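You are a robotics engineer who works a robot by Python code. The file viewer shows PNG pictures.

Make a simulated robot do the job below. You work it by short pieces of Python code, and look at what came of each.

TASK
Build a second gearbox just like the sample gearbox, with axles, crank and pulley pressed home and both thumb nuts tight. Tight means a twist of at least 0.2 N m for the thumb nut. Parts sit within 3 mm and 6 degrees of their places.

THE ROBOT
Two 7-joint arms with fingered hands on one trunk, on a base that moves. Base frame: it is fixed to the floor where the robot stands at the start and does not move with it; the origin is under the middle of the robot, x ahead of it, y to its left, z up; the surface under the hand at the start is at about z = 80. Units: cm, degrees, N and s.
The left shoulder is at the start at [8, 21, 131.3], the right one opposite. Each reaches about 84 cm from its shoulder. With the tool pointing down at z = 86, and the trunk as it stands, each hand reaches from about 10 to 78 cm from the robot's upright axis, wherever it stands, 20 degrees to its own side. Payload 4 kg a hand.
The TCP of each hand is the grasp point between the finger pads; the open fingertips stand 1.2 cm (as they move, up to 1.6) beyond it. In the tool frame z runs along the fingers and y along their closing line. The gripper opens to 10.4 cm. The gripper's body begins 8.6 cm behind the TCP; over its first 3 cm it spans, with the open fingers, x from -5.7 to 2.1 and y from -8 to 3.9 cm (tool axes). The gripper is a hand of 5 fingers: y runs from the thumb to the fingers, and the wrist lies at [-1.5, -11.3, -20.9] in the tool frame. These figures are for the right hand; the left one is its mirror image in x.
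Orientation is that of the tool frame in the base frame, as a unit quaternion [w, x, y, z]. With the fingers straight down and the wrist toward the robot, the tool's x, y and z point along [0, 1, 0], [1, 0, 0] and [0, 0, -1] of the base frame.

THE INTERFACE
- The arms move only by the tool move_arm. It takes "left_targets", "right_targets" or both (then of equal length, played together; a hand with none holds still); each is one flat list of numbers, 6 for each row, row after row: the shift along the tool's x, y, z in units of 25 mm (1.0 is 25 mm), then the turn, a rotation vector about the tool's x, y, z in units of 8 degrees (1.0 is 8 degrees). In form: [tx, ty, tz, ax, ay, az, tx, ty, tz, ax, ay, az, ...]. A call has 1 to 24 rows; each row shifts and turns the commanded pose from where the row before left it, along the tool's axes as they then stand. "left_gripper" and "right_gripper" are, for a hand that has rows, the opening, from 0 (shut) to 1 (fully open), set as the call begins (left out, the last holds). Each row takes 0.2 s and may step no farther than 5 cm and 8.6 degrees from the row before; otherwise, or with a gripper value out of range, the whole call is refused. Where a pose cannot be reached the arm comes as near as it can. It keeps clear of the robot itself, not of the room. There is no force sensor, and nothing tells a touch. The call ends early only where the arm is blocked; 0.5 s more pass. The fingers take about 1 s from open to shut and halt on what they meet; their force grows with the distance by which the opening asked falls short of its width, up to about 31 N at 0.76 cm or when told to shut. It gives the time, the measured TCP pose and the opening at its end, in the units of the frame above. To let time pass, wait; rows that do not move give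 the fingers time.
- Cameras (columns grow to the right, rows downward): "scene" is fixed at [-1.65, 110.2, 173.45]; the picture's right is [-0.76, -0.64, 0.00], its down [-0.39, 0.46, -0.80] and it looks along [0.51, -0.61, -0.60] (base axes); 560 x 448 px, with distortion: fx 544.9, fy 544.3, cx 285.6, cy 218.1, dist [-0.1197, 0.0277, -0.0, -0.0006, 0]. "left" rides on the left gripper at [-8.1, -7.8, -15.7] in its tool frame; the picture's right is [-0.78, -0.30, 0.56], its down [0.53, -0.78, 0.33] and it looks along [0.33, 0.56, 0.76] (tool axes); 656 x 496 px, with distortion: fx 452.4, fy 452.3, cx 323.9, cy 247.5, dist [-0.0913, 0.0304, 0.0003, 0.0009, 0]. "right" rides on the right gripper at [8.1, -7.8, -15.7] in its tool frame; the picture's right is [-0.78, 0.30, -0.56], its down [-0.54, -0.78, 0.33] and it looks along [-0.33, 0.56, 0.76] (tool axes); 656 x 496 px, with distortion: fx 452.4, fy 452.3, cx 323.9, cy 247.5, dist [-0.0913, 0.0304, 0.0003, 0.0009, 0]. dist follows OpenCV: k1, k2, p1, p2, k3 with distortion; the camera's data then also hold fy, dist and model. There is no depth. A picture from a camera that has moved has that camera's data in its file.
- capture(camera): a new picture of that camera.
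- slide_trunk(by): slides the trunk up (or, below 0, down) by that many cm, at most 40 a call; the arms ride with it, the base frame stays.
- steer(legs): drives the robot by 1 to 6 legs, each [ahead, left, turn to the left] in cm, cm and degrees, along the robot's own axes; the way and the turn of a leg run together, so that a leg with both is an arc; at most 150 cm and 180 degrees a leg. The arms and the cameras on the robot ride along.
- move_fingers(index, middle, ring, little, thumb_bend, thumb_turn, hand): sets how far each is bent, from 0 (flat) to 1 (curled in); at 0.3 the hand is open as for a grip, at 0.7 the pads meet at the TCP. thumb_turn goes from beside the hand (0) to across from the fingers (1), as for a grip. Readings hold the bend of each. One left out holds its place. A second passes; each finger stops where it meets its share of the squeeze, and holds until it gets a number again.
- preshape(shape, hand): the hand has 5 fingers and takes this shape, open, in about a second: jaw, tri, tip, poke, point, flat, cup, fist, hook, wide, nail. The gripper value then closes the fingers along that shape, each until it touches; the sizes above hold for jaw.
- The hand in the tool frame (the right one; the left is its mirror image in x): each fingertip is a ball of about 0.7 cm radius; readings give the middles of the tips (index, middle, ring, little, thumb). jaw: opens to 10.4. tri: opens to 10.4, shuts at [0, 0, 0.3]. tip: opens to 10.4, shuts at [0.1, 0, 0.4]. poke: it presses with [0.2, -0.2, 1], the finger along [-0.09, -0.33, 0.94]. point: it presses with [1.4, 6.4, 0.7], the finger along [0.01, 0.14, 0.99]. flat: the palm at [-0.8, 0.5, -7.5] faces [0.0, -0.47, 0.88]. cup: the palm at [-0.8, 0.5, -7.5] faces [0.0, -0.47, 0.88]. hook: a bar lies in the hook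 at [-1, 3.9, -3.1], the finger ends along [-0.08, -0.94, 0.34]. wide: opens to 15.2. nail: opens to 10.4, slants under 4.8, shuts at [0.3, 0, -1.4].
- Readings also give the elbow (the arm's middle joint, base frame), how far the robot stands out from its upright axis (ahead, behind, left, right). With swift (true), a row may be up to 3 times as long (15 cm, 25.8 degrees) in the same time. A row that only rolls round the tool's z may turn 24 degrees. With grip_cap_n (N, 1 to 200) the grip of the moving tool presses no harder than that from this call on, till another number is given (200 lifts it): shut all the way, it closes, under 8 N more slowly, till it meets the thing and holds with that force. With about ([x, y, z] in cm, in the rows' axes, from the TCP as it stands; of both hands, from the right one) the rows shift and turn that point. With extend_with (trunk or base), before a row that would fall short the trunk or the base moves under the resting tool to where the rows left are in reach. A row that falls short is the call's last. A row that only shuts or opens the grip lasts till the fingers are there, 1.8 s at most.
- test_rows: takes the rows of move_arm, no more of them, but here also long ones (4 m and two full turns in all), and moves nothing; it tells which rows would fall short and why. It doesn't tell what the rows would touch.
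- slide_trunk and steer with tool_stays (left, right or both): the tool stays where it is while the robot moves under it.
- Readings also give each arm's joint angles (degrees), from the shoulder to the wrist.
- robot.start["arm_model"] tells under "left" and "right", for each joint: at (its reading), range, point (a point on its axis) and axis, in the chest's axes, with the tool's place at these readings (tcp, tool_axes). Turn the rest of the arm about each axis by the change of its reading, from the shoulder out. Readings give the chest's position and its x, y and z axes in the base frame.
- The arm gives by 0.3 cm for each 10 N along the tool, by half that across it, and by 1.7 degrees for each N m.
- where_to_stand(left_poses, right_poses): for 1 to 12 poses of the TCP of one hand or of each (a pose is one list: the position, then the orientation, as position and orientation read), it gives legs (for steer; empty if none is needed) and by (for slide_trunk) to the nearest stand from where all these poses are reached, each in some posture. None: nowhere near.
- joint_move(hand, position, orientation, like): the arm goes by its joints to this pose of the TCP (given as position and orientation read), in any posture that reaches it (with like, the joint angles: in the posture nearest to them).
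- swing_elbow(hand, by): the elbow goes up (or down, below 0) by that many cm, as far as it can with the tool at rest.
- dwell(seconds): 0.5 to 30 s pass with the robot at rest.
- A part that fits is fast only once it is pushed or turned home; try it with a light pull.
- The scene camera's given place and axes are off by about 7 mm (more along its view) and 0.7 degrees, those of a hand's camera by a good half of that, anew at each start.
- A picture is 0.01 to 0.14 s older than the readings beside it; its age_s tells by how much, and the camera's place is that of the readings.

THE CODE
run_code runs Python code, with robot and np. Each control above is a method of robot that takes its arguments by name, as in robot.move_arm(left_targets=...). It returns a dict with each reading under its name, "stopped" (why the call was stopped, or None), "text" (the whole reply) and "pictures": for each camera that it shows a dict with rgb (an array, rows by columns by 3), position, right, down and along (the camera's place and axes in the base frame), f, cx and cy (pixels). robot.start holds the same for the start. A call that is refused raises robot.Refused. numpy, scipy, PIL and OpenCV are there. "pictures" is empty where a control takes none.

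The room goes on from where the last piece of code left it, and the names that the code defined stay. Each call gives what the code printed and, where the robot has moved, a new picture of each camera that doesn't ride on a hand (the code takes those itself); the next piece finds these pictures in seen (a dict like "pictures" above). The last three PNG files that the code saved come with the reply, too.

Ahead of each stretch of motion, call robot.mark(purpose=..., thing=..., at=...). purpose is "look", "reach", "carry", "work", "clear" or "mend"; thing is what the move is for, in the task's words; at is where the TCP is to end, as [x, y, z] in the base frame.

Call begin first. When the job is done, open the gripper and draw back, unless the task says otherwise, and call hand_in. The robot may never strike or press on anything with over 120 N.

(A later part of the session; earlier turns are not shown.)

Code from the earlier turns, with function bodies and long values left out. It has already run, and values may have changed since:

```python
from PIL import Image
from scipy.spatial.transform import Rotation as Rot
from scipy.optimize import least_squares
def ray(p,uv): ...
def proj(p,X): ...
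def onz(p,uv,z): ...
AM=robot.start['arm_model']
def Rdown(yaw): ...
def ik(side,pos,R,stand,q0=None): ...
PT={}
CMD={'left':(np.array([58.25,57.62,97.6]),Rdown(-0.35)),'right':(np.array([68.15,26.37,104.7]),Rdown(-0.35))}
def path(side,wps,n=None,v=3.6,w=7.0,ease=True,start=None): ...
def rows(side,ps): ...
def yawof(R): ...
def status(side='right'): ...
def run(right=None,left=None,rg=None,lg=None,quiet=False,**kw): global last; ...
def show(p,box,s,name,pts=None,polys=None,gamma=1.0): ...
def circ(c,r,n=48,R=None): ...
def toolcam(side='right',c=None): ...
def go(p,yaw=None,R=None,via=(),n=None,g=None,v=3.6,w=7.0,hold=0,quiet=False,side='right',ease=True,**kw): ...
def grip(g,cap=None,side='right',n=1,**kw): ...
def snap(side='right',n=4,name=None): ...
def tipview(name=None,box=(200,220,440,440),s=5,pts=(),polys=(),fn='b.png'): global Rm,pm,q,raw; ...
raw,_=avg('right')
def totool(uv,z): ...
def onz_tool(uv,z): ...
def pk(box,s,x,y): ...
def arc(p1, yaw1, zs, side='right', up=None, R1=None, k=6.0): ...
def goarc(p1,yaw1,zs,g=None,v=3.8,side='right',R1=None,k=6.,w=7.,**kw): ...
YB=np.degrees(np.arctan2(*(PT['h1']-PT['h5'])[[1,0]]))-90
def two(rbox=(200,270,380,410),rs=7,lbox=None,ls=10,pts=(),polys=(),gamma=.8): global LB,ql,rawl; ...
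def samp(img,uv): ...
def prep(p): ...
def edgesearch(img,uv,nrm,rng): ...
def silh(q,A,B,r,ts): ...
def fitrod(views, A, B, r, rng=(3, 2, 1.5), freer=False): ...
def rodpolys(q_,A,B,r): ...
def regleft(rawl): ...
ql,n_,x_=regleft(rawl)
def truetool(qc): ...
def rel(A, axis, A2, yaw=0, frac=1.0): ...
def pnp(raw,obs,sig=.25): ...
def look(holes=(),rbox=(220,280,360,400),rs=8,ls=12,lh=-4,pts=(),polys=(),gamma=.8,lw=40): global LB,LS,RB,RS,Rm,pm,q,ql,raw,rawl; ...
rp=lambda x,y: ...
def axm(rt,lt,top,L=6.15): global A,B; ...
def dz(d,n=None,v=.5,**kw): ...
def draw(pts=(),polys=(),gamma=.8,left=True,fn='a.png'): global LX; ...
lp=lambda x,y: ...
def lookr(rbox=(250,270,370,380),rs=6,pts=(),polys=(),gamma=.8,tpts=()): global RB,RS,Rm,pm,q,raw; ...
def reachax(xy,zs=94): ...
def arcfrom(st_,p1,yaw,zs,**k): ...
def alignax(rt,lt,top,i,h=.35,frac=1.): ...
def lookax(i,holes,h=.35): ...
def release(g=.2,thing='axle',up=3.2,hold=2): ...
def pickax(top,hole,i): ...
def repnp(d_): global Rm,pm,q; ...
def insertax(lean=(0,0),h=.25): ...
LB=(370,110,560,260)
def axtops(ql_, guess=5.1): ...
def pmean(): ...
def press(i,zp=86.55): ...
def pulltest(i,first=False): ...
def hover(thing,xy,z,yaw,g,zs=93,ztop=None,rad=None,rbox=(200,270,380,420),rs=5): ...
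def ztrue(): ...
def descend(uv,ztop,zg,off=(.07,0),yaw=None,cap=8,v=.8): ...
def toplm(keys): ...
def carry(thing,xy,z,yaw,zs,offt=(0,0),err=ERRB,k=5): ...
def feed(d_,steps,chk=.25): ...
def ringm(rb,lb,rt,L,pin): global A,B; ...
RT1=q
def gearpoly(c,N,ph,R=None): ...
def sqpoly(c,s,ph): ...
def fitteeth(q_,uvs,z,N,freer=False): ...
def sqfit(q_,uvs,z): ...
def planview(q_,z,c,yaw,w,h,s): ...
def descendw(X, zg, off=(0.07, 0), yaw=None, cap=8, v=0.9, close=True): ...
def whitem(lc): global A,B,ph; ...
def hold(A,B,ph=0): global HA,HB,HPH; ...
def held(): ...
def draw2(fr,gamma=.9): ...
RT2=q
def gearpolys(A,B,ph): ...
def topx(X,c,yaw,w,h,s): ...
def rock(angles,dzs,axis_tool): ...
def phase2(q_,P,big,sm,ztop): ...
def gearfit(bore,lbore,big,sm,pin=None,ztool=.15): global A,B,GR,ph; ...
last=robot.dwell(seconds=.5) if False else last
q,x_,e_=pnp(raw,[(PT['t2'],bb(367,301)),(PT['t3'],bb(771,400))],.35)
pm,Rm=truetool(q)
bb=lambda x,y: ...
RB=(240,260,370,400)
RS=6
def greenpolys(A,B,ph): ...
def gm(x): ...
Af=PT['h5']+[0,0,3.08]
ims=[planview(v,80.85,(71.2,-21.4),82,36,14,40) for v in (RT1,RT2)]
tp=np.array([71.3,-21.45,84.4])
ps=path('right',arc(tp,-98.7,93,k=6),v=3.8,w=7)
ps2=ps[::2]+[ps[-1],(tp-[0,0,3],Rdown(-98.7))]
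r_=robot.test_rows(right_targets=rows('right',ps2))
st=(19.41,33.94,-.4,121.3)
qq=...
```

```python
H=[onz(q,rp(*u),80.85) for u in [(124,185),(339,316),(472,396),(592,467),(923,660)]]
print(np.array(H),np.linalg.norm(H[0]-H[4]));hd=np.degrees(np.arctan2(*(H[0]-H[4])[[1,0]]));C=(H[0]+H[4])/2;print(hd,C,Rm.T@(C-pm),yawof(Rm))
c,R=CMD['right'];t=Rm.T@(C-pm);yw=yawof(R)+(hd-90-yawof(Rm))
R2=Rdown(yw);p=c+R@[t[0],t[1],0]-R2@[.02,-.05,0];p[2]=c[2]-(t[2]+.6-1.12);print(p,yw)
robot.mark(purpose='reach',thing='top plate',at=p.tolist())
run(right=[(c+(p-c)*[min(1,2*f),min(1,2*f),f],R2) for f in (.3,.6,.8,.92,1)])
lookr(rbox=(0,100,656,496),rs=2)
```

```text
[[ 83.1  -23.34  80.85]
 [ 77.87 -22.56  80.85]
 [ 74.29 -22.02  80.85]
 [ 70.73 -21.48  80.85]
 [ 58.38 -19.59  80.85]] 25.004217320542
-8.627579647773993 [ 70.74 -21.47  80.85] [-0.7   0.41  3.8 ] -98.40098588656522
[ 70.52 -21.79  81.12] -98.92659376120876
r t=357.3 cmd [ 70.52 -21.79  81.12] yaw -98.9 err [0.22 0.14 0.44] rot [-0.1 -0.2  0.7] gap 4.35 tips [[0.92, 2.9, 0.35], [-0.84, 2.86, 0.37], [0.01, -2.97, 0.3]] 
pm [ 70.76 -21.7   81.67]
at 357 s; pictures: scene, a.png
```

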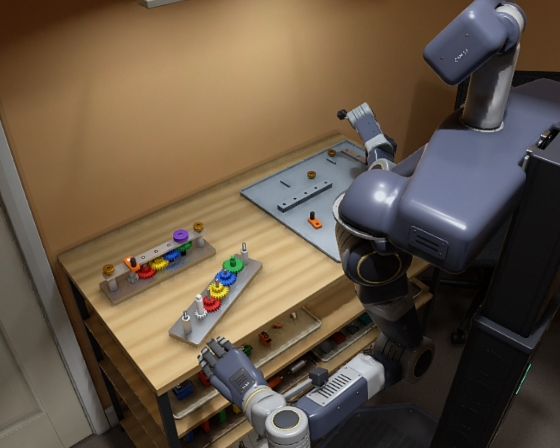

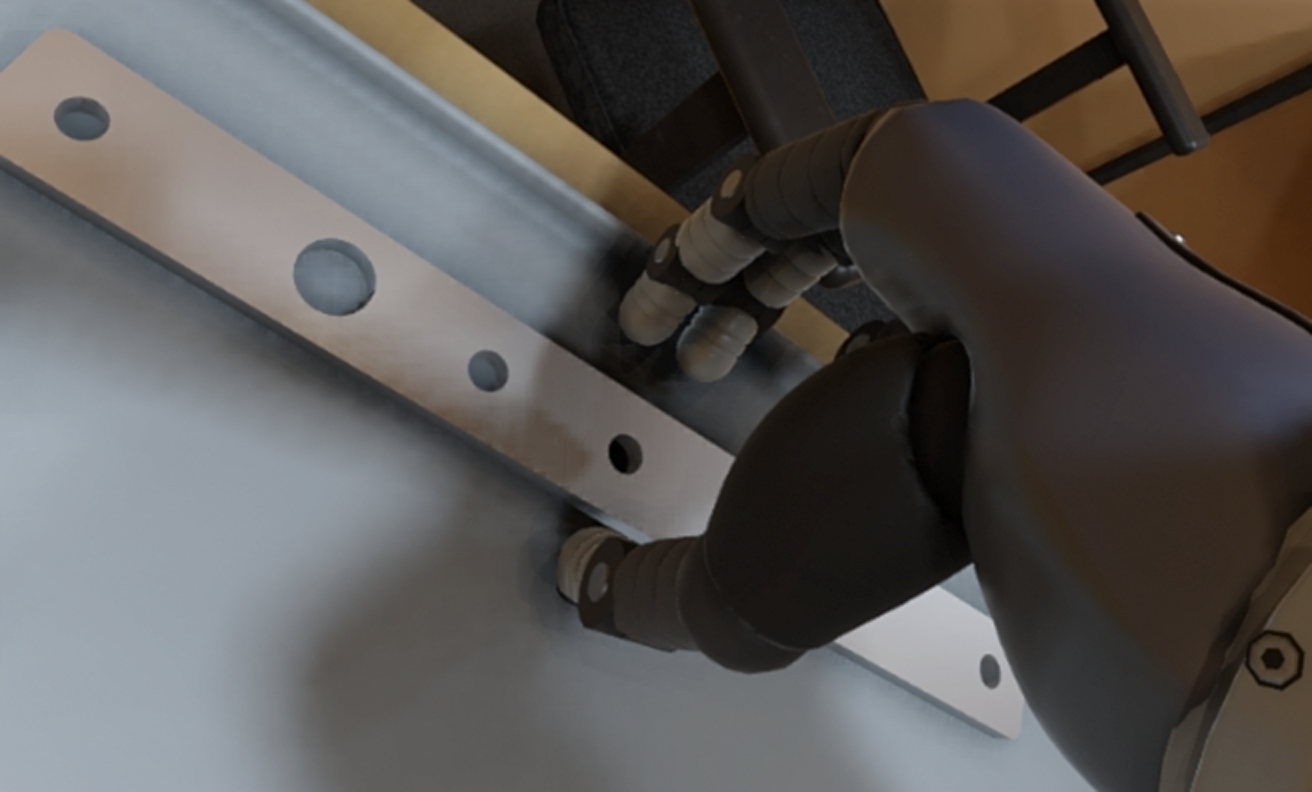

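```python
PLX=np.array([12.5,7.2,3.6,0,-3.6,-7.2,-12.5])
def platefit(uvs,idx,x0=None,prior=(1.,1.)):
    # plate's top face in the tool frame: centre, rotvec(deg)
    tc=toolcam();U=np.array(uvs)
    def M(x): return x[:3]+np.outer(PLX[idx],Rot.from_rotvec(np.radians(x[3:])).as_matrix()[:,0])
    s=least_squares(lambda x:np.r_[(proj(tc,M(x))-U).ravel()/.3,x[3]*10,x[4]/prior[1]],np.array([0,0,.7,0,0,0]) if x0 is None else x0)
    print('plate in tool',s.x,'res',(proj(tc,M(s.x))-U).round(1).tolist());return s.x
xp=platefit([rp(*u) for u in [(82,118),(334,276),(488,371),(625,454),(990,671)]],[0,1,2,3,6])
```

```text
plate in tool [ 0.01 -0.26  0.77  0.   -0.35  0.27] res [[-0.2, 0.1], [0.4, 0.1], [-0.1, -0.3], [-0.0, -0.1], [-0.0, 0.1]]
at 357 s; pictures: none, as the robot has not moved
```

```python
c,R=CMD['right'];c2=c+R@[0,-.12,0]+[0,0,.08]
run(right=[(c2,R)]*7,rg=0,grip_cap_n=22)
lookr(rbox=(0,100,656,496),rs=2)
```

```text
r t=358.9 cmd [ 70.54 -21.67  81.2 ] yaw -98.9 err [0.31 0.1  0.35] rot [-0.2 -0.2  0.7] gap 2.05 tips [[0.88, 1.68, 0.55], [-0.99, 1.61, 0.42], [0.07, -2.19, 0.3]] 
pm [ 70.74 -21.64  81.76]
at 359 s; pictures: scene, a.png
```

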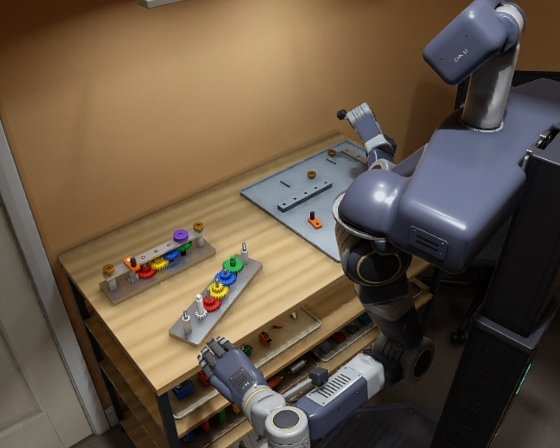

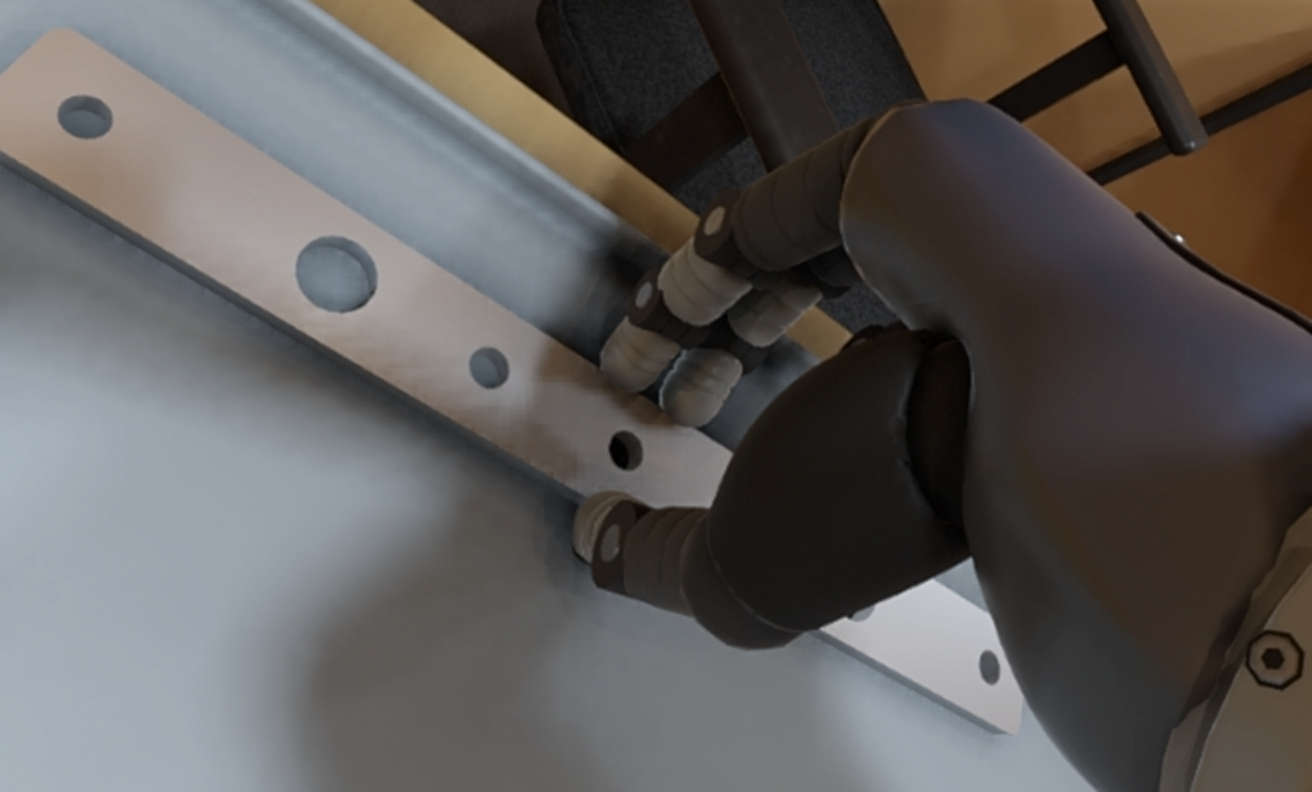

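```python
robot.mark(purpose='carry',thing='top plate',at=[67.8,52,90.3])
c,R=CMD['right'];run(right=[(c+[0,0,z],R) for z in (.3,.8,1.5)])
lookr(rbox=(0,100,656,496),rs=2)
```

```text
r t=360.0 cmd [ 70.54 -21.67  82.7 ] yaw -98.9 err [0.03 0.23 0.23] rot [-0.1 -0.1  0.7] gap 1.23 tips [[0.91, 0.98, 0.33], [-0.86, 1.11, 0.34], [-0.01, -1.22, 0.22]] 
pm [ 70.81 -21.58  82.97]
at 360 s; pictures: scene, a.png
```

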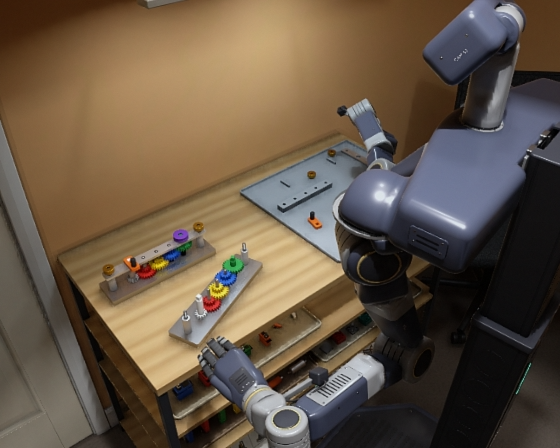

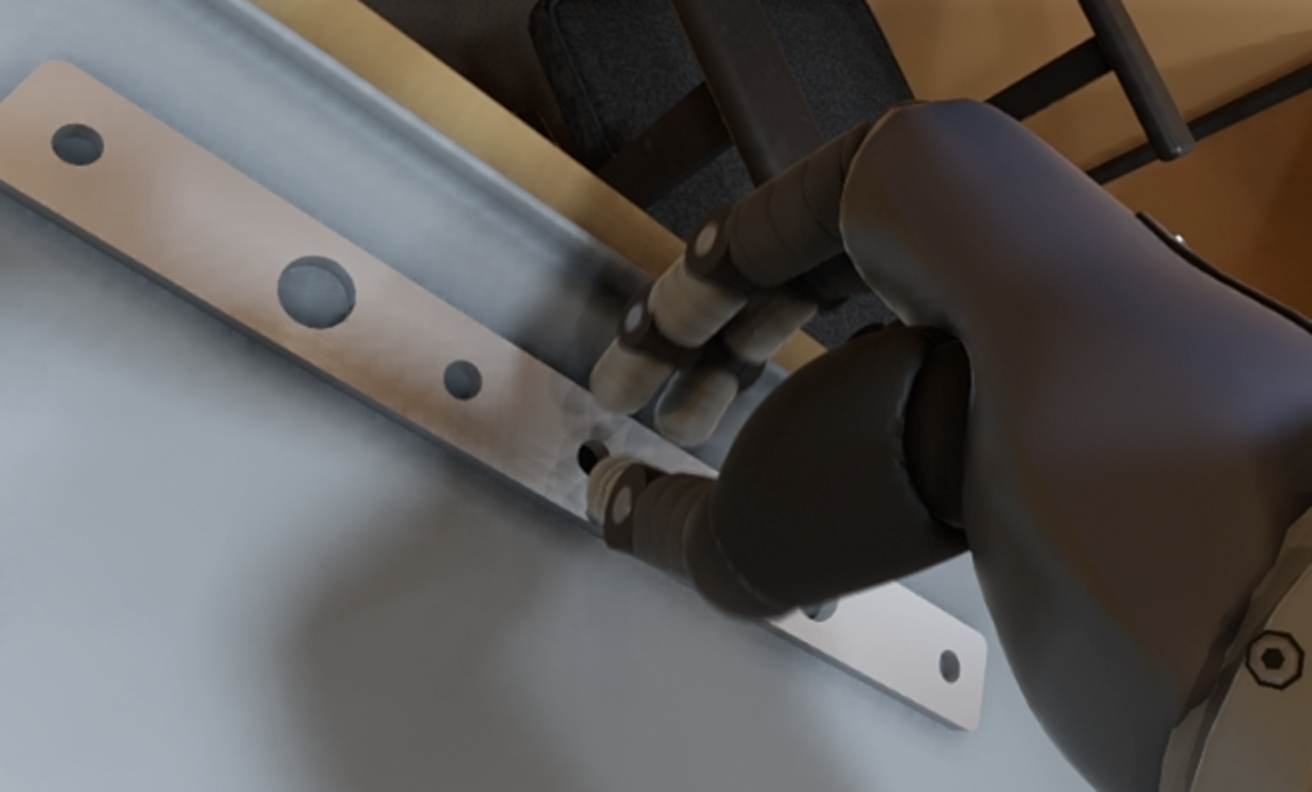

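```python
c,R=CMD['right'];robot.mark(purpose='mend',thing='top plate',at=(c-[0,0,1.5]).tolist())
last=robot.preshape(shape='nail',hand='right');status()
run(right=[(c,R)]*2,rg=4.4/10.4,grip_cap_n=15)
lookr(rbox=(0,100,656,496),rs=2);print(last['right_fingertips'],last['right_bend'])
```

```text
r t=361.1 cmd [ 70.54 -21.67  82.7 ] yaw -98.9 err [0.36 0.12 0.19] rot [ 0.1 -0.2  0.4] gap 9.44 tips [[0.08, 5.5, 0.4], [-0.88, -0.43, -4.58], [0.02, -5.63, 0.22]] 
r t=362.7 cmd [ 70.54 -21.67  82.7 ] yaw -98.9 err [0.36 0.13 0.17] rot [-0.2 -0.2  0.7] gap 4.36 tips [[0.14, 2.89, -1.45], [-0.99, -0.36, -4.67], [0.1, -3.01, -1.47]] 
pm [ 70.79 -21.52  83.1 ]
[[0.14, 2.89, -1.45], [-0.99, -0.36, -4.67], [-2.51, -0.64, -5.63], [-3.58, -0.8, -6.16], [0.1, -3.01, -1.47]] [0.62, 0.93, 0.95, 0.96, 0.4, 1.0]
at 363 s; pictures: scene, a.png
```

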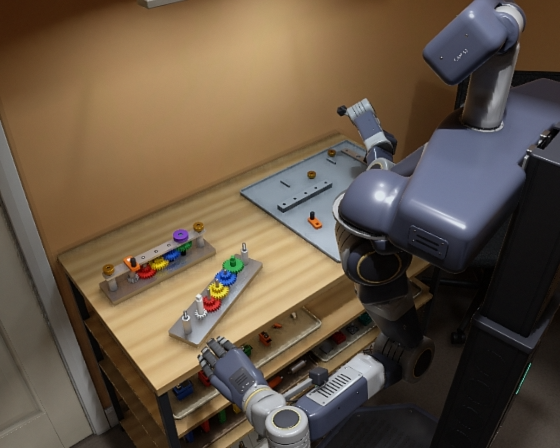

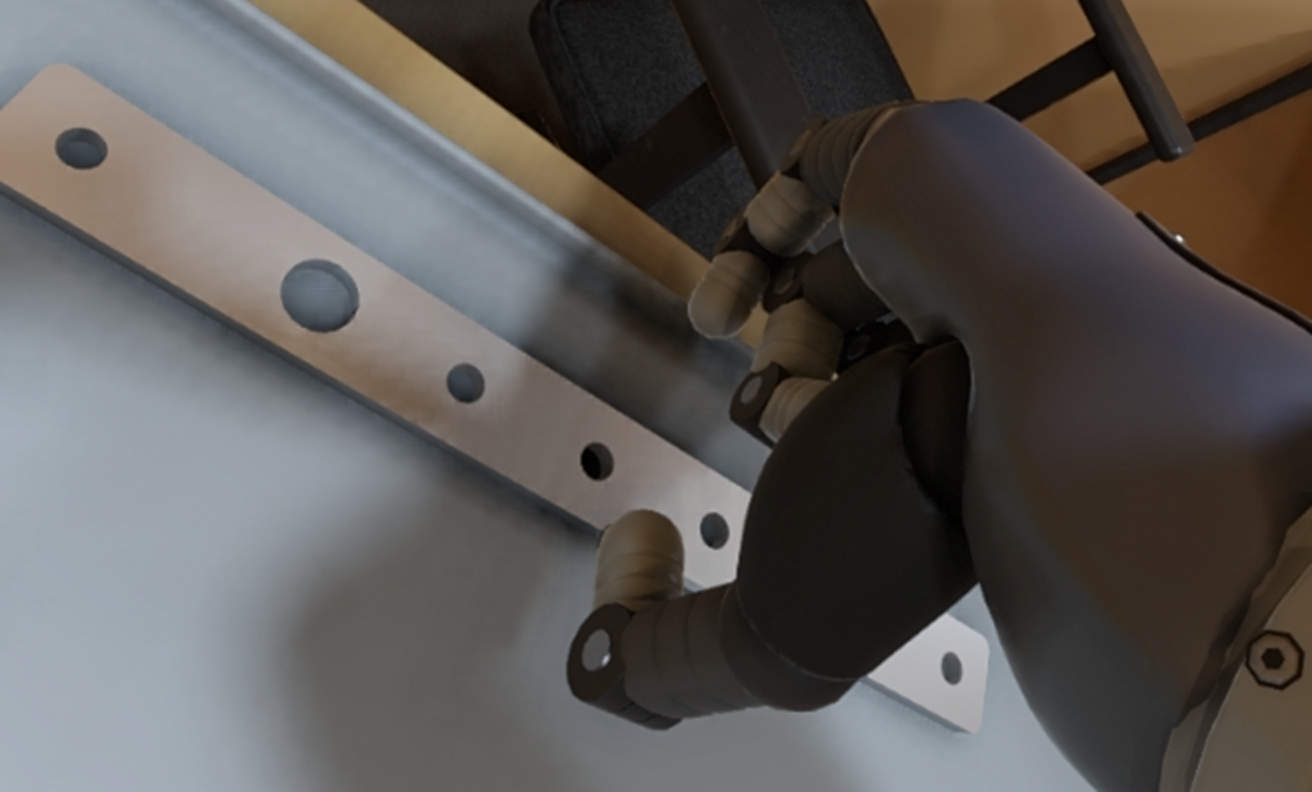

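```python
xp=platefit([rp(*u) for u in [(81,148),(319,295),(465,383),(597,461),(714,531),(952,668)]],[0,1,2,3,4,6],x0=np.array([0,0,2.1,0,0,0]))
def onx(uv,x):
    o,d=ray(toolcam(),uv);return o+d*(x-o[0])/d[0]
print('thumb joint',onx(rp(597,650),.85),'tip',onx(rp(641,550),.1),'index joint',onx(rp(738,232),.85),'tip',onx(rp(719,308),.14))
print(proj(toolcam(),np.array([[.14,2.89,-1.45],[.1,-3.01,-1.47]])),rp(719,308),rp(641,550))
show(q,(260,190,440,480),3,'b.png',gamma=.6);
```

```text
plate in tool [ 0.01 -0.16  2.07  0.   -0.34  0.2 ] res [[-0.2, 0.1], [0.3, -0.0], [0.1, -0.1], [-0.2, 0.1], [0.1, -0.3], [-0.0, 0.2]]
thumb joint [ 0.85 -5.1  -2.45] tip [ 0.1  -2.86 -1.44] index joint [ 0.85  3.98 -2.52] tip [ 0.14  2.81 -1.47]
[[359.41 252.51]
 [319.45 378.38]] [359.25 253.75] [320.25 374.75]
at 363 s; pictures: b.png
```

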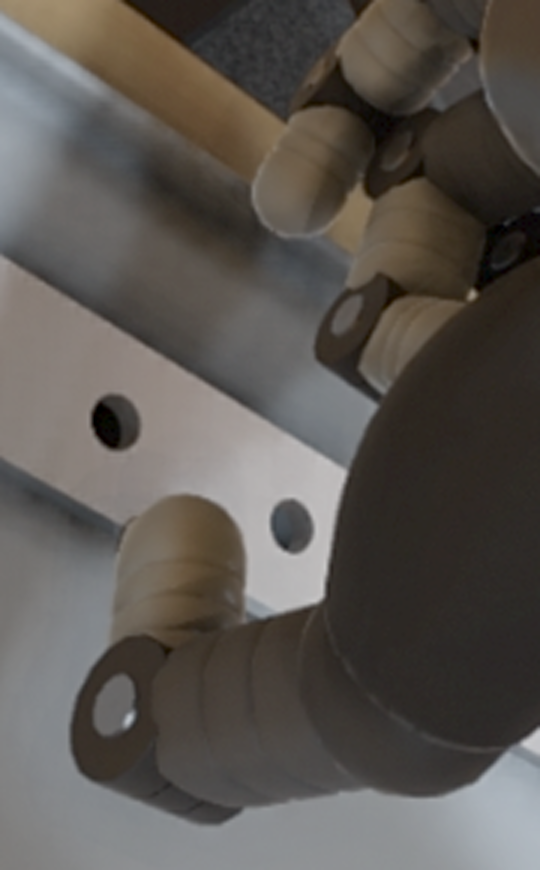

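```python
c,R=CMD['right'];p=c+R@[-.14,-.1,0]-[0,0,3.2]
robot.mark(purpose='reach',thing='top plate',at=p.tolist())
run(right=[(c+(p-c)*[min(1,2*f),min(1,2*f),f],R) for f in (.2,.45,.7,.87,1)],rg=3.95/10.4)
lookr(rbox=(0,100,656,496),rs=2)
```

```text
r t=364.2 cmd [ 70.41 -21.55  79.5 ] yaw -98.9 err [0.16 0.03 0.74] rot [-0.6 -0.3  0.7] gap 4.02 tips [[0.22, 2.67, -1.42], [-0.99, -0.36, -4.67], [0.12, -2.69, -1.48]] 
pm [ 70.73 -21.51  80.19]
at 364 s; pictures: scene, a.png
```

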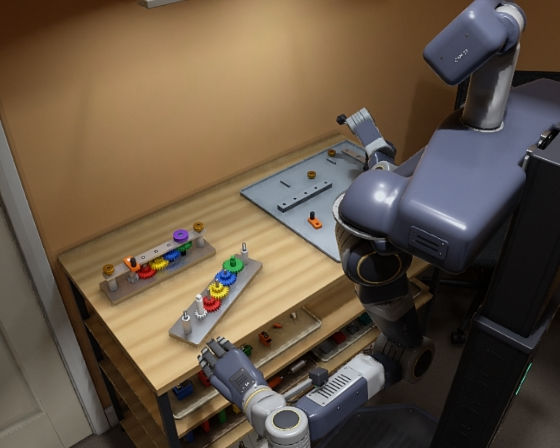

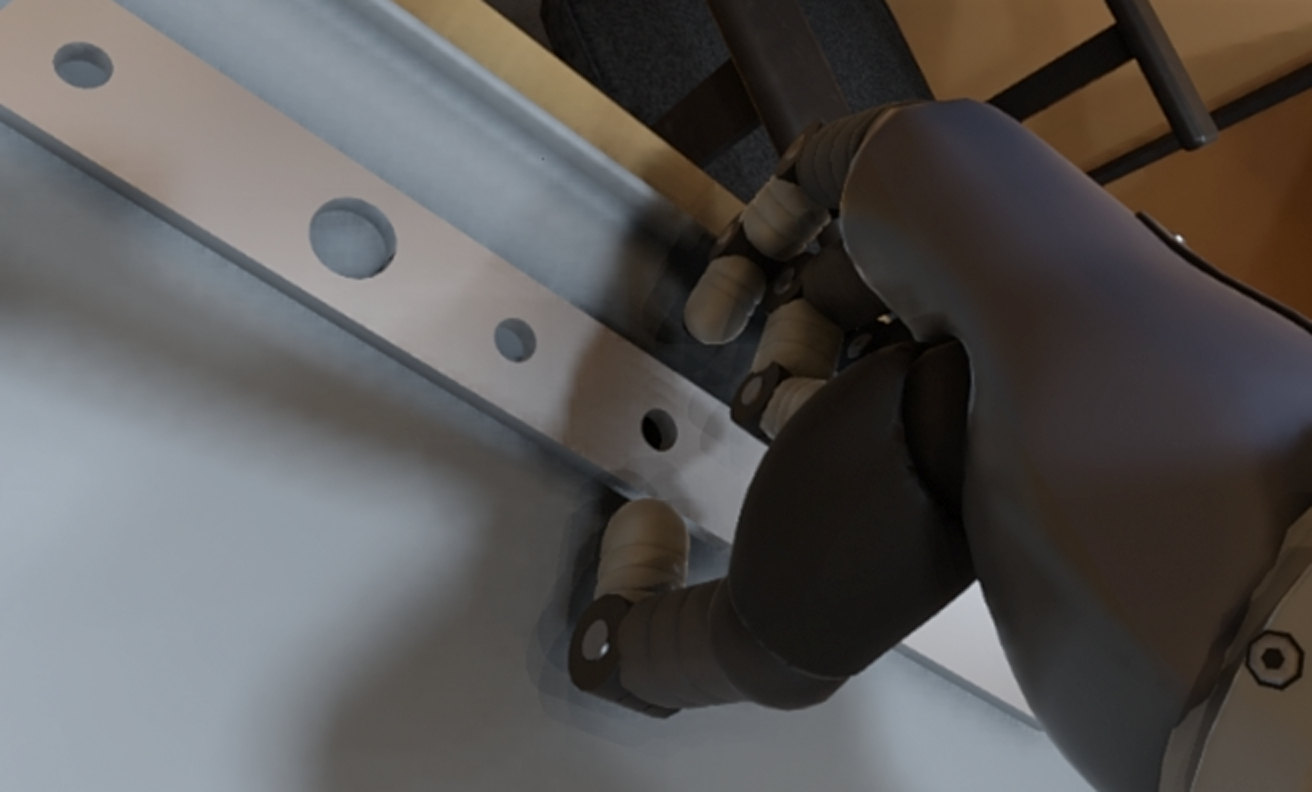

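```python
xp=platefit([rp(*u) for u in [(83,64),(353,237),(515,339),(659,429)]],[0,1,2,3],x0=np.array([0,0,-.7,0,0,0]),prior=(1,.3))
tc=toolcam();zf=xp[2]+.6
L=lambda y,z:proj(tc,np.array([[x,y,z] for x in np.linspace(-4,8,7)]))
show(q,(270,170,410,440),4,'b.png',polys=[L(xp[1]+1.4,zf-.6),L(xp[1]-1.4,zf-.6),L(xp[1]-1.4,zf),L(xp[1]+4.67,zf),L(xp[1]+4.67,zf-1)],gamma=.5);
print(last['right_fingertips'],last['right_bend'],last['right_elbow'])
```

```text
plate in tool [ 0.18 -0.09 -0.69  0.   -0.19  0.09] res [[-0.1, 0.0], [0.2, -0.1], [0.1, 0.1], [-0.1, -0.0]]
[[0.22, 2.67, -1.42], [-0.99, -0.36, -4.67], [-2.58, -0.67, -5.52], [-3.58, -0.8, -6.16], [0.12, -2.69, -1.48]] [0.65, 0.93, 0.95, 0.96, 0.44, 1.0] [48.08, 10.63, 100.05]
at 364 s; pictures: b.png
```

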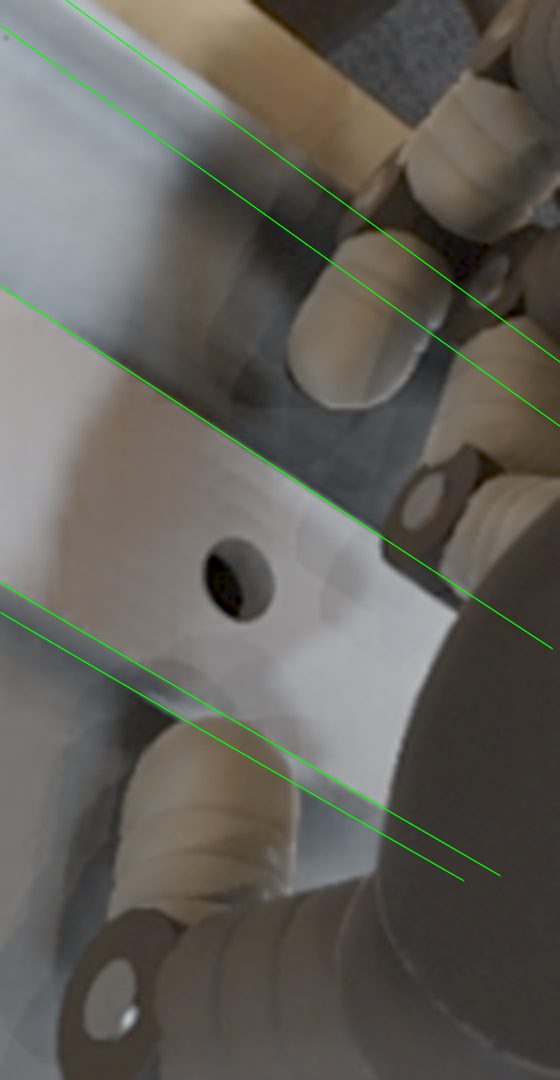

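```python
c,R=CMD['right'];c2=c+[0,0,.28]
run(right=[(c2,R)]*7,rg=0,grip_cap_n=14)
lookr(rbox=(0,100,656,496),rs=2);show(q,(270,170,410,440),3,'b.png',gamma=.5);print(last['right_bend'])
```

```text
r t=366.0 cmd [ 70.41 -21.55  79.78] yaw -98.9 err [0.13 0.34 0.42] rot [-0.1 -0.1  0.6] gap 2.09 tips [[0.35, 1.76, -1.33], [-0.92, -0.47, -5.41], [0.19, -2.1, -1.36]] 
pm [ 70.48 -21.41  80.26]
[0.72, 0.97, 0.99, 1.0, 0.5, 1.0]
at 366 s; pictures: scene, a.png, b.png
```

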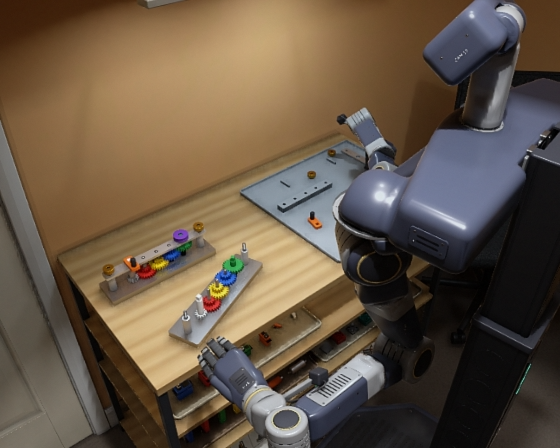

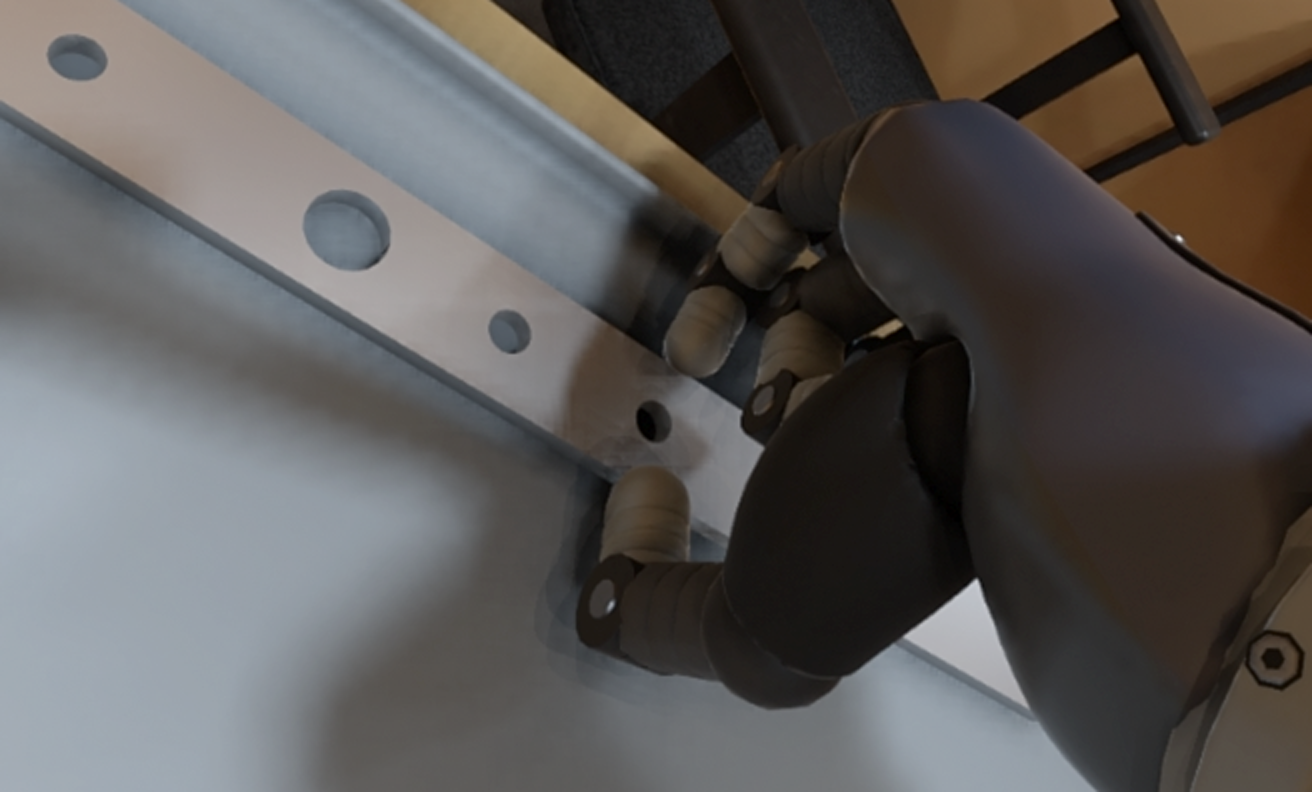

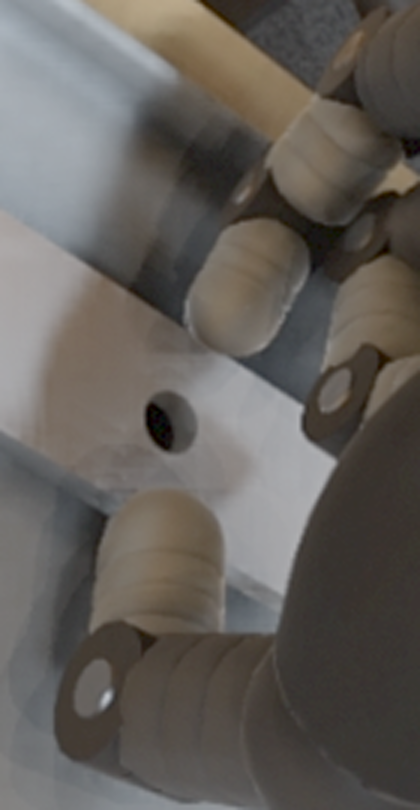

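```python
robot.mark(purpose='carry',thing='top plate',at=[67.8,52,88.6])
c,R=CMD['right'];run(right=[(c+[0,0,z],R) for z in (.3,.7,1.2,1.2)])
lookr(rbox=(0,100,656,496),rs=2);show(q,(270,170,410,440),3,'b.png',gamma=.5);print(last['right_bend'])
```

```text
r t=366.9 cmd [ 70.41 -21.55  80.98] yaw -98.9 err [0.21 0.18 0.3 ] rot [-0.1 -0.2  0.7] gap 2.01 tips [[0.31, 1.81, -1.29], [-0.93, -0.28, -5.8], [0.21, -2.05, -1.44]] 
pm [ 70.63 -21.5   81.3 ]
[0.72, 1.0, 1.0, 1.0, 0.5, 1.0]
at 367 s; pictures: scene, a.png, b.png
```

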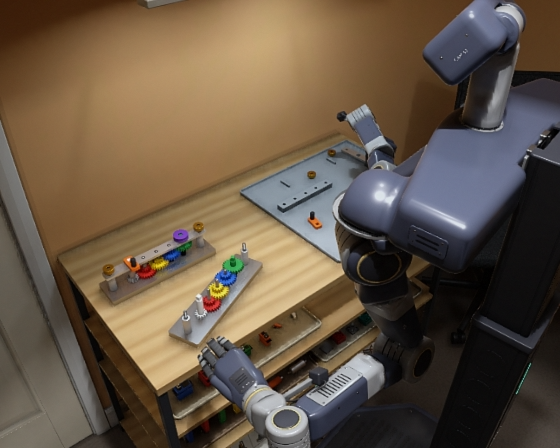

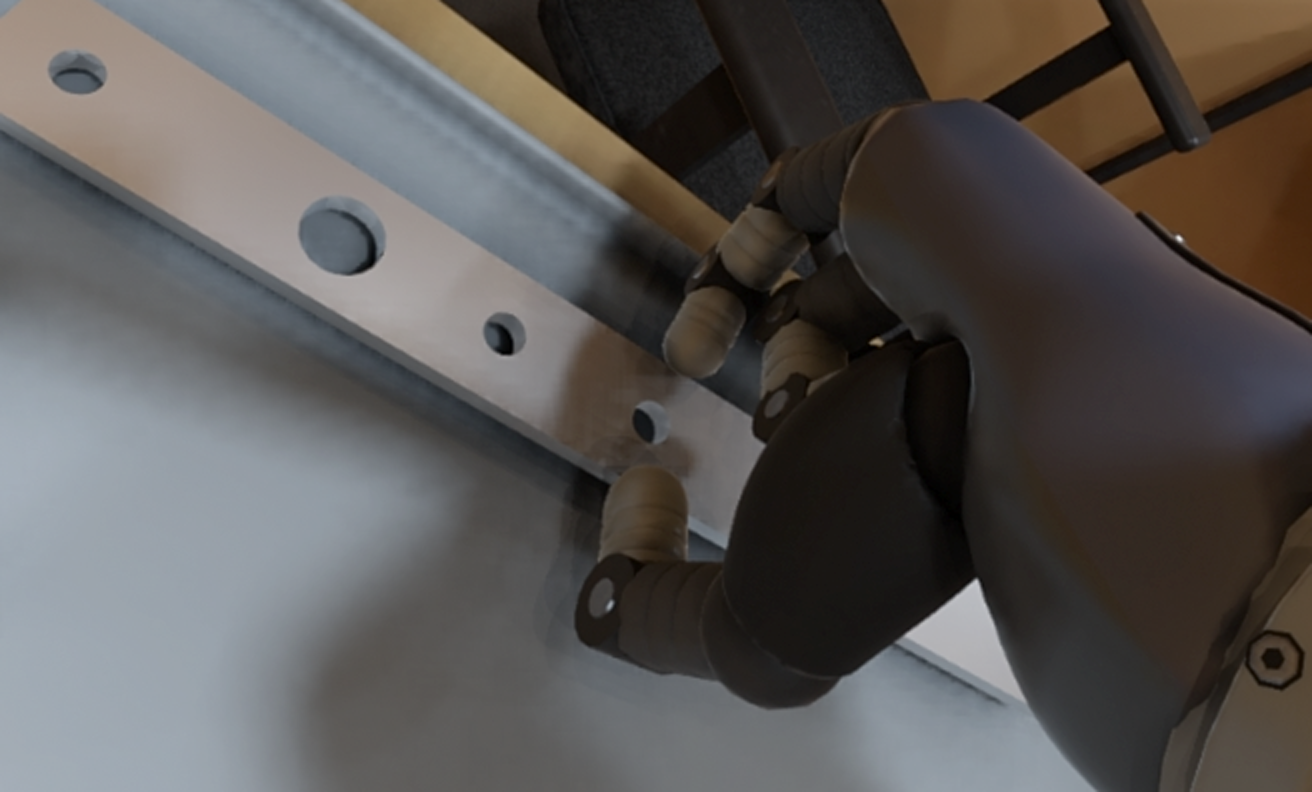

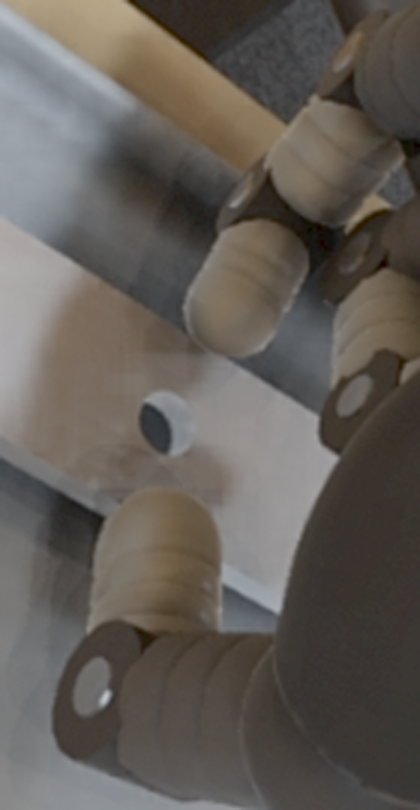

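```python
xp=platefit([rp(*u) for u in [(77,73),(342,236),(504,334),(651,422)]],[0,1,2,3],x0=xp,prior=(1,10))
c,R=CMD['right'];run(right=[(c+[0,0,z],R) for z in (.5,1.2,2.)])
lookr(rbox=(0,100,656,496),rs=2)
```

```text
plate in tool [ 0.35  0.   -0.59  0.   -2.71  0.29] res [[-0.0, 0.1], [-0.0, -0.2], [0.1, 0.0], [-0.1, 0.1]]
r t=368.0 cmd [ 70.41 -21.55  82.98] yaw -98.9 err [0.19 0.14 0.15] rot [-0.1 -0.2  0.7] gap 2.01 tips [[0.31, 1.81, -1.29], [-0.84, -0.23, -5.9], [0.21, -2.05, -1.44]] 
pm [ 70.6  -21.4   83.18]
at 368 s; pictures: scene, a.png
```

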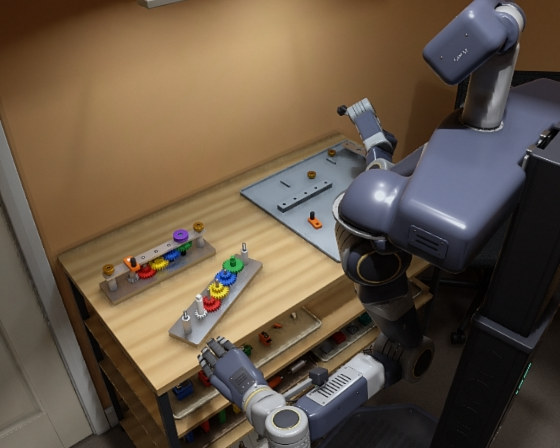

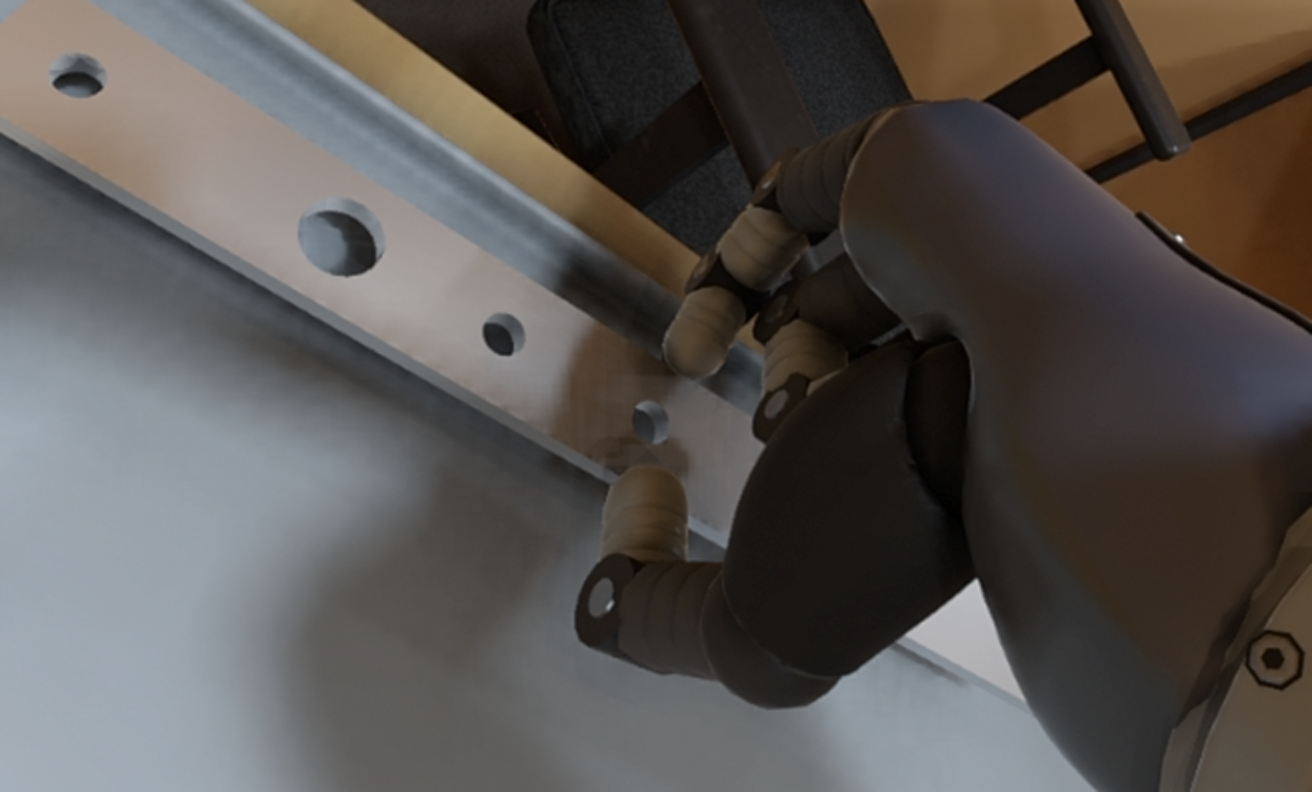

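```python
xp=platefit([rp(*u) for u in [(77,75),(341,237),(503,334),(651,422)]],[0,1,2,3],x0=xp,prior=(1,10))
Rin=Rot.from_rotvec(np.radians(xp[3:])).as_matrix();Rt=Rdown(YB-.3)@Rin.T
Ct=(PT['s1']+PT['s2'])/2*[1,1,0]+[0,0,88.2+.6+1.1];tp=Ct-Rt@xp[:3]-np.array([-.3,.15,0]);print(tp,Ct)
robot.mark(purpose='carry',thing='top plate',at=tp.tolist())
c,R=CMD['right']
wp=arc(tp,None,93.5,R1=Rt,k=7)
# start the turn only after the first rise
ps=path('right',wp,v=3.0,w=5.)
ps=[(c+[0,0,.5],R)]+ps+[ps[-1]];print(len(ps))
run(right=ps[:18],quiet=True);run(right=ps[18:])
look(rbox=(0,60,560,440),rs=2,ls=2,lh=-2.5,lw=190,pts=[PT[k] for k in ('t2','t3','t4','s1','s2','w')])
```

```text
plate in tool [ 0.37 -0.01 -0.61  0.   -3.22  0.41] res [[-0.1, 0.2], [-0.0, -0.3], [0.2, 0.1], [-0.2, 0.1]]
[67.9  51.54 89.27] [67.51 52.01 89.9 ]
34
r t=376.2 cmd [67.9  51.54 89.27] yaw 13.6 err [-0.21  0.18 -0.27] rot [-0.   0.   0.5] gap 1.99 tips [[0.31, 1.81, -1.29], [-0.84, -0.23, -5.9], [0.21, -2.05, -1.44]] 
pm [67.67 51.69 89.03] left reg 9
Traceback (most recent call last):
  File "code150", line 11, in <module>
    look(rbox=(0,60,560,440),rs=2,ls=2,lh=-2.5,lw=190,pts=[PT[k] for k in ('t2','t3','t4','s1','s2','w')])
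    ~~~~^^^^^^^^^^^^^^^^^^^^^^^^^^^^^^^^^^^^^^^^^^^^^^^^^^^^^^^^^^^^^^^^^^^^^^^^^^^^^^^^^^^^^^^^^^^^^^^^^^
  File "code27", line 41, in look
    draw(pts,polys,gamma)
    ~~~~^^^^^^^^^^^^^^^^^
  File "code32", line 3, in draw
    ims=[show(c,b,s,None,proj(c,pts) if len(pts) else None,[proj(c,x) for x in polys],gamma=gamma) for c,b,s in ((q,RB,RS),(ql,LB,LS))[:2 if left else 1]]
         ~~~~^^^^^^^^^^^^^^^^^^^^^^^^^^^^^^^^^^^^^^^^^^^^^^^^^^^^^^^^^^^^^^^^^^^^^^^^^^^^^^^^^^^^^
  File "code15", line 5, in show
    a=cv2.resize(a,None,fx=s,fy=s,interpolation=cv2.INTER_CUBIC).copy()
      ~~~~~~~~~~^^^^^^^^^^^^^^^^^^^^^^^^^^^^^^^^^^^^^^^^^^^^^^^^
cv2.error: OpenCV(4.12.0) /io/opencv/modules/imgproc/src/resize.cpp:4208: error: (-215:Assertion failed) !ssize.empty() in function 'resize'
at 376 s; pictures: scene
```

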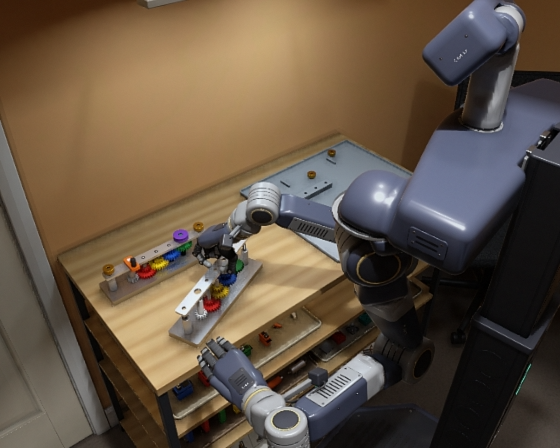

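```python
print(LB,proj(ql,np.array([PT['s1'],PT['s2']])))
def platepolys(C,R):
    o=[C+np.array([[14,1.4,0],[14,-1.4,0],[-14,-1.4,0],[-14,1.4,0],[14,1.4,0]])@R.T+R[:,2]*z for z in (0,.6)]
    o=[np.vstack([np.linspace(a,b,12) for a,b in zip(x[:-1],x[1:])]) for x in o]
    return o+[circ(C+R[:,0]*x,r,R=R) for x,r in zip(PLX,(.45,.8,.45,.45,.45,.8,.45))]
u=proj(ql,np.array([PT['s1'],PT['s2']]));LB=(max(0,int(u[:,0].min()-50)),max(0,int(u[:,1].min()-50)),int(u[:,0].max()+40),int(u[:,1].max()+50));print(LB)
Cp=pm+Rm@xp[:3];Rp=Rm@Rin;P_=[PT[k] for k in ('t2','t3','t4','s1','s2','w')]
show(ql,LB,4,'b.png',proj(ql,P_),[proj(ql,x) for x in platepolys(Cp,Rp)],gamma=.8)
draw(P_,platepolys(Cp,Rp),left=False)
```

```text
(280, -33, 660, 347) [[340.9  196.26]
 [567.85  95.13]]
(290, 45, 607, 246)
at 376 s; pictures: b.png, a.png
```

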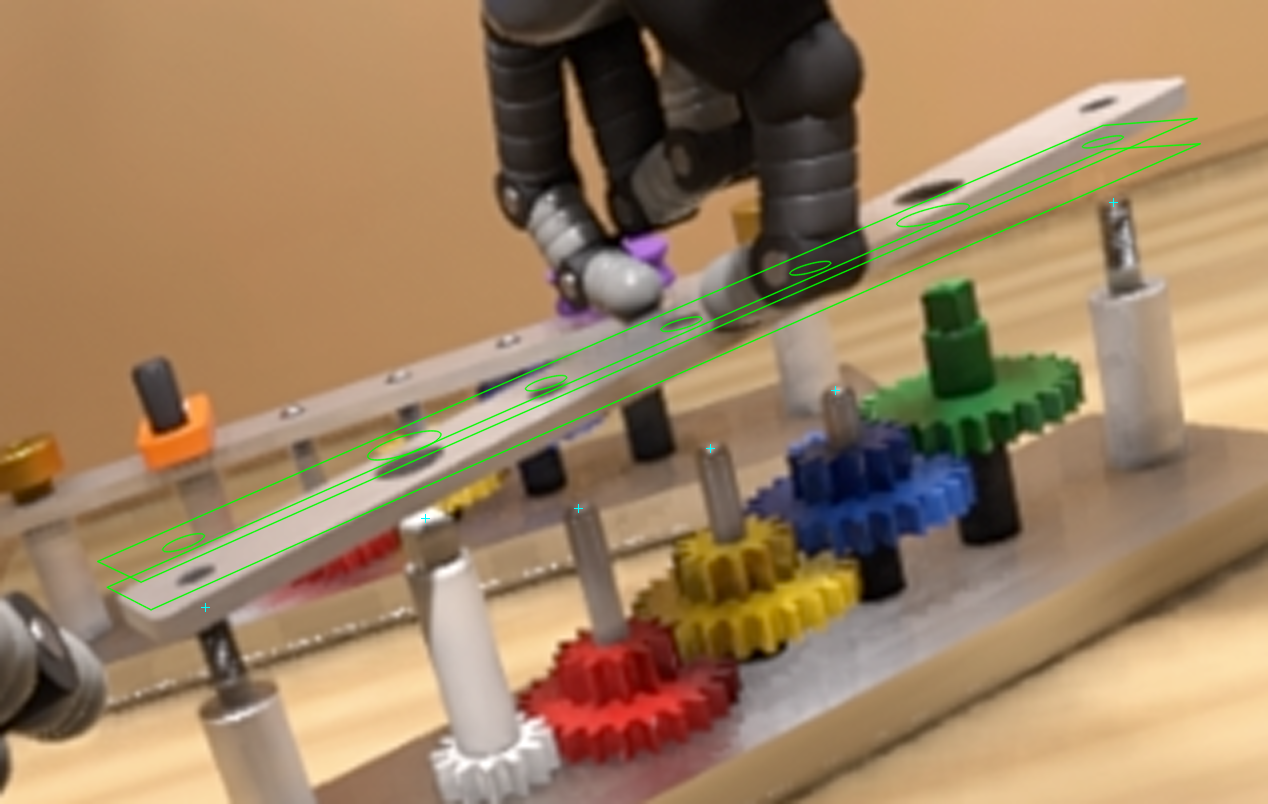

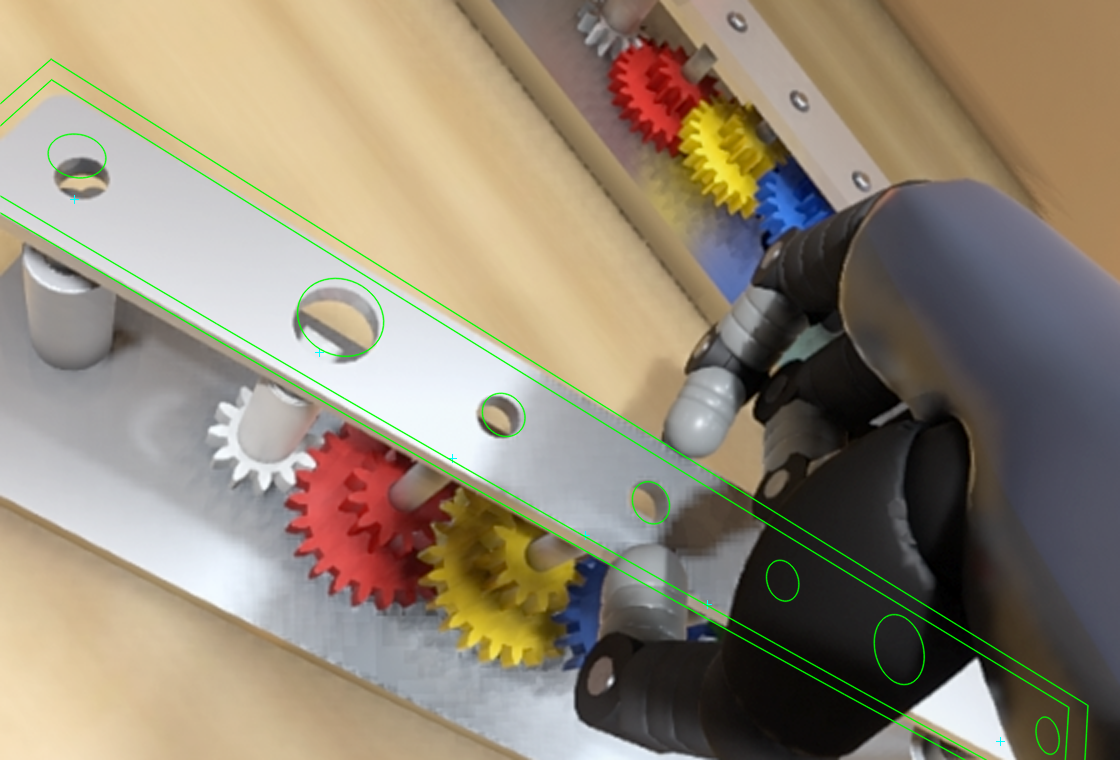

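```python
PR=[rp(*u) for u in [(82,178),(336,325),(499,416),(650,502)]];l4=lambda x,y:pk(LB[:2],4,x,y)
PL=[l4(*u) for u in [(195,575),(410,462),(930,191),(1098,104)]]
def scenepolys():
    o=[circ(PT['b1'],.9),circ(PT['b1']*[1,1,0]+[0,0,86.07],.9),circ(PT['b2']*[1,1,0]+[0,0,86.07],.9),circ(PT['s1'],.4),circ(PT['s2'],.4)]
    o+=[gearpoly(PT['h1']+[0,0,.82],12,10),gearpoly(PT['h2']+[0,0,.82],24,15+7.5),gearpoly(PT['h3']+[0,0,1.85],24,11.2+7.5),gearpoly(PT['h3']+[0,0,2.98],12,11.2),circ(PT['h1']+[0,0,.82],.7)]
    return o
show(q,(0,130,330,410),4,'a.png',None,[proj(q,x) for x in scenepolys()],gamma=.8);
show(q,(0,130,330,410),4,'b.png',gamma=.8);
```

```text
at 376 s; pictures: a.png, b.png
```

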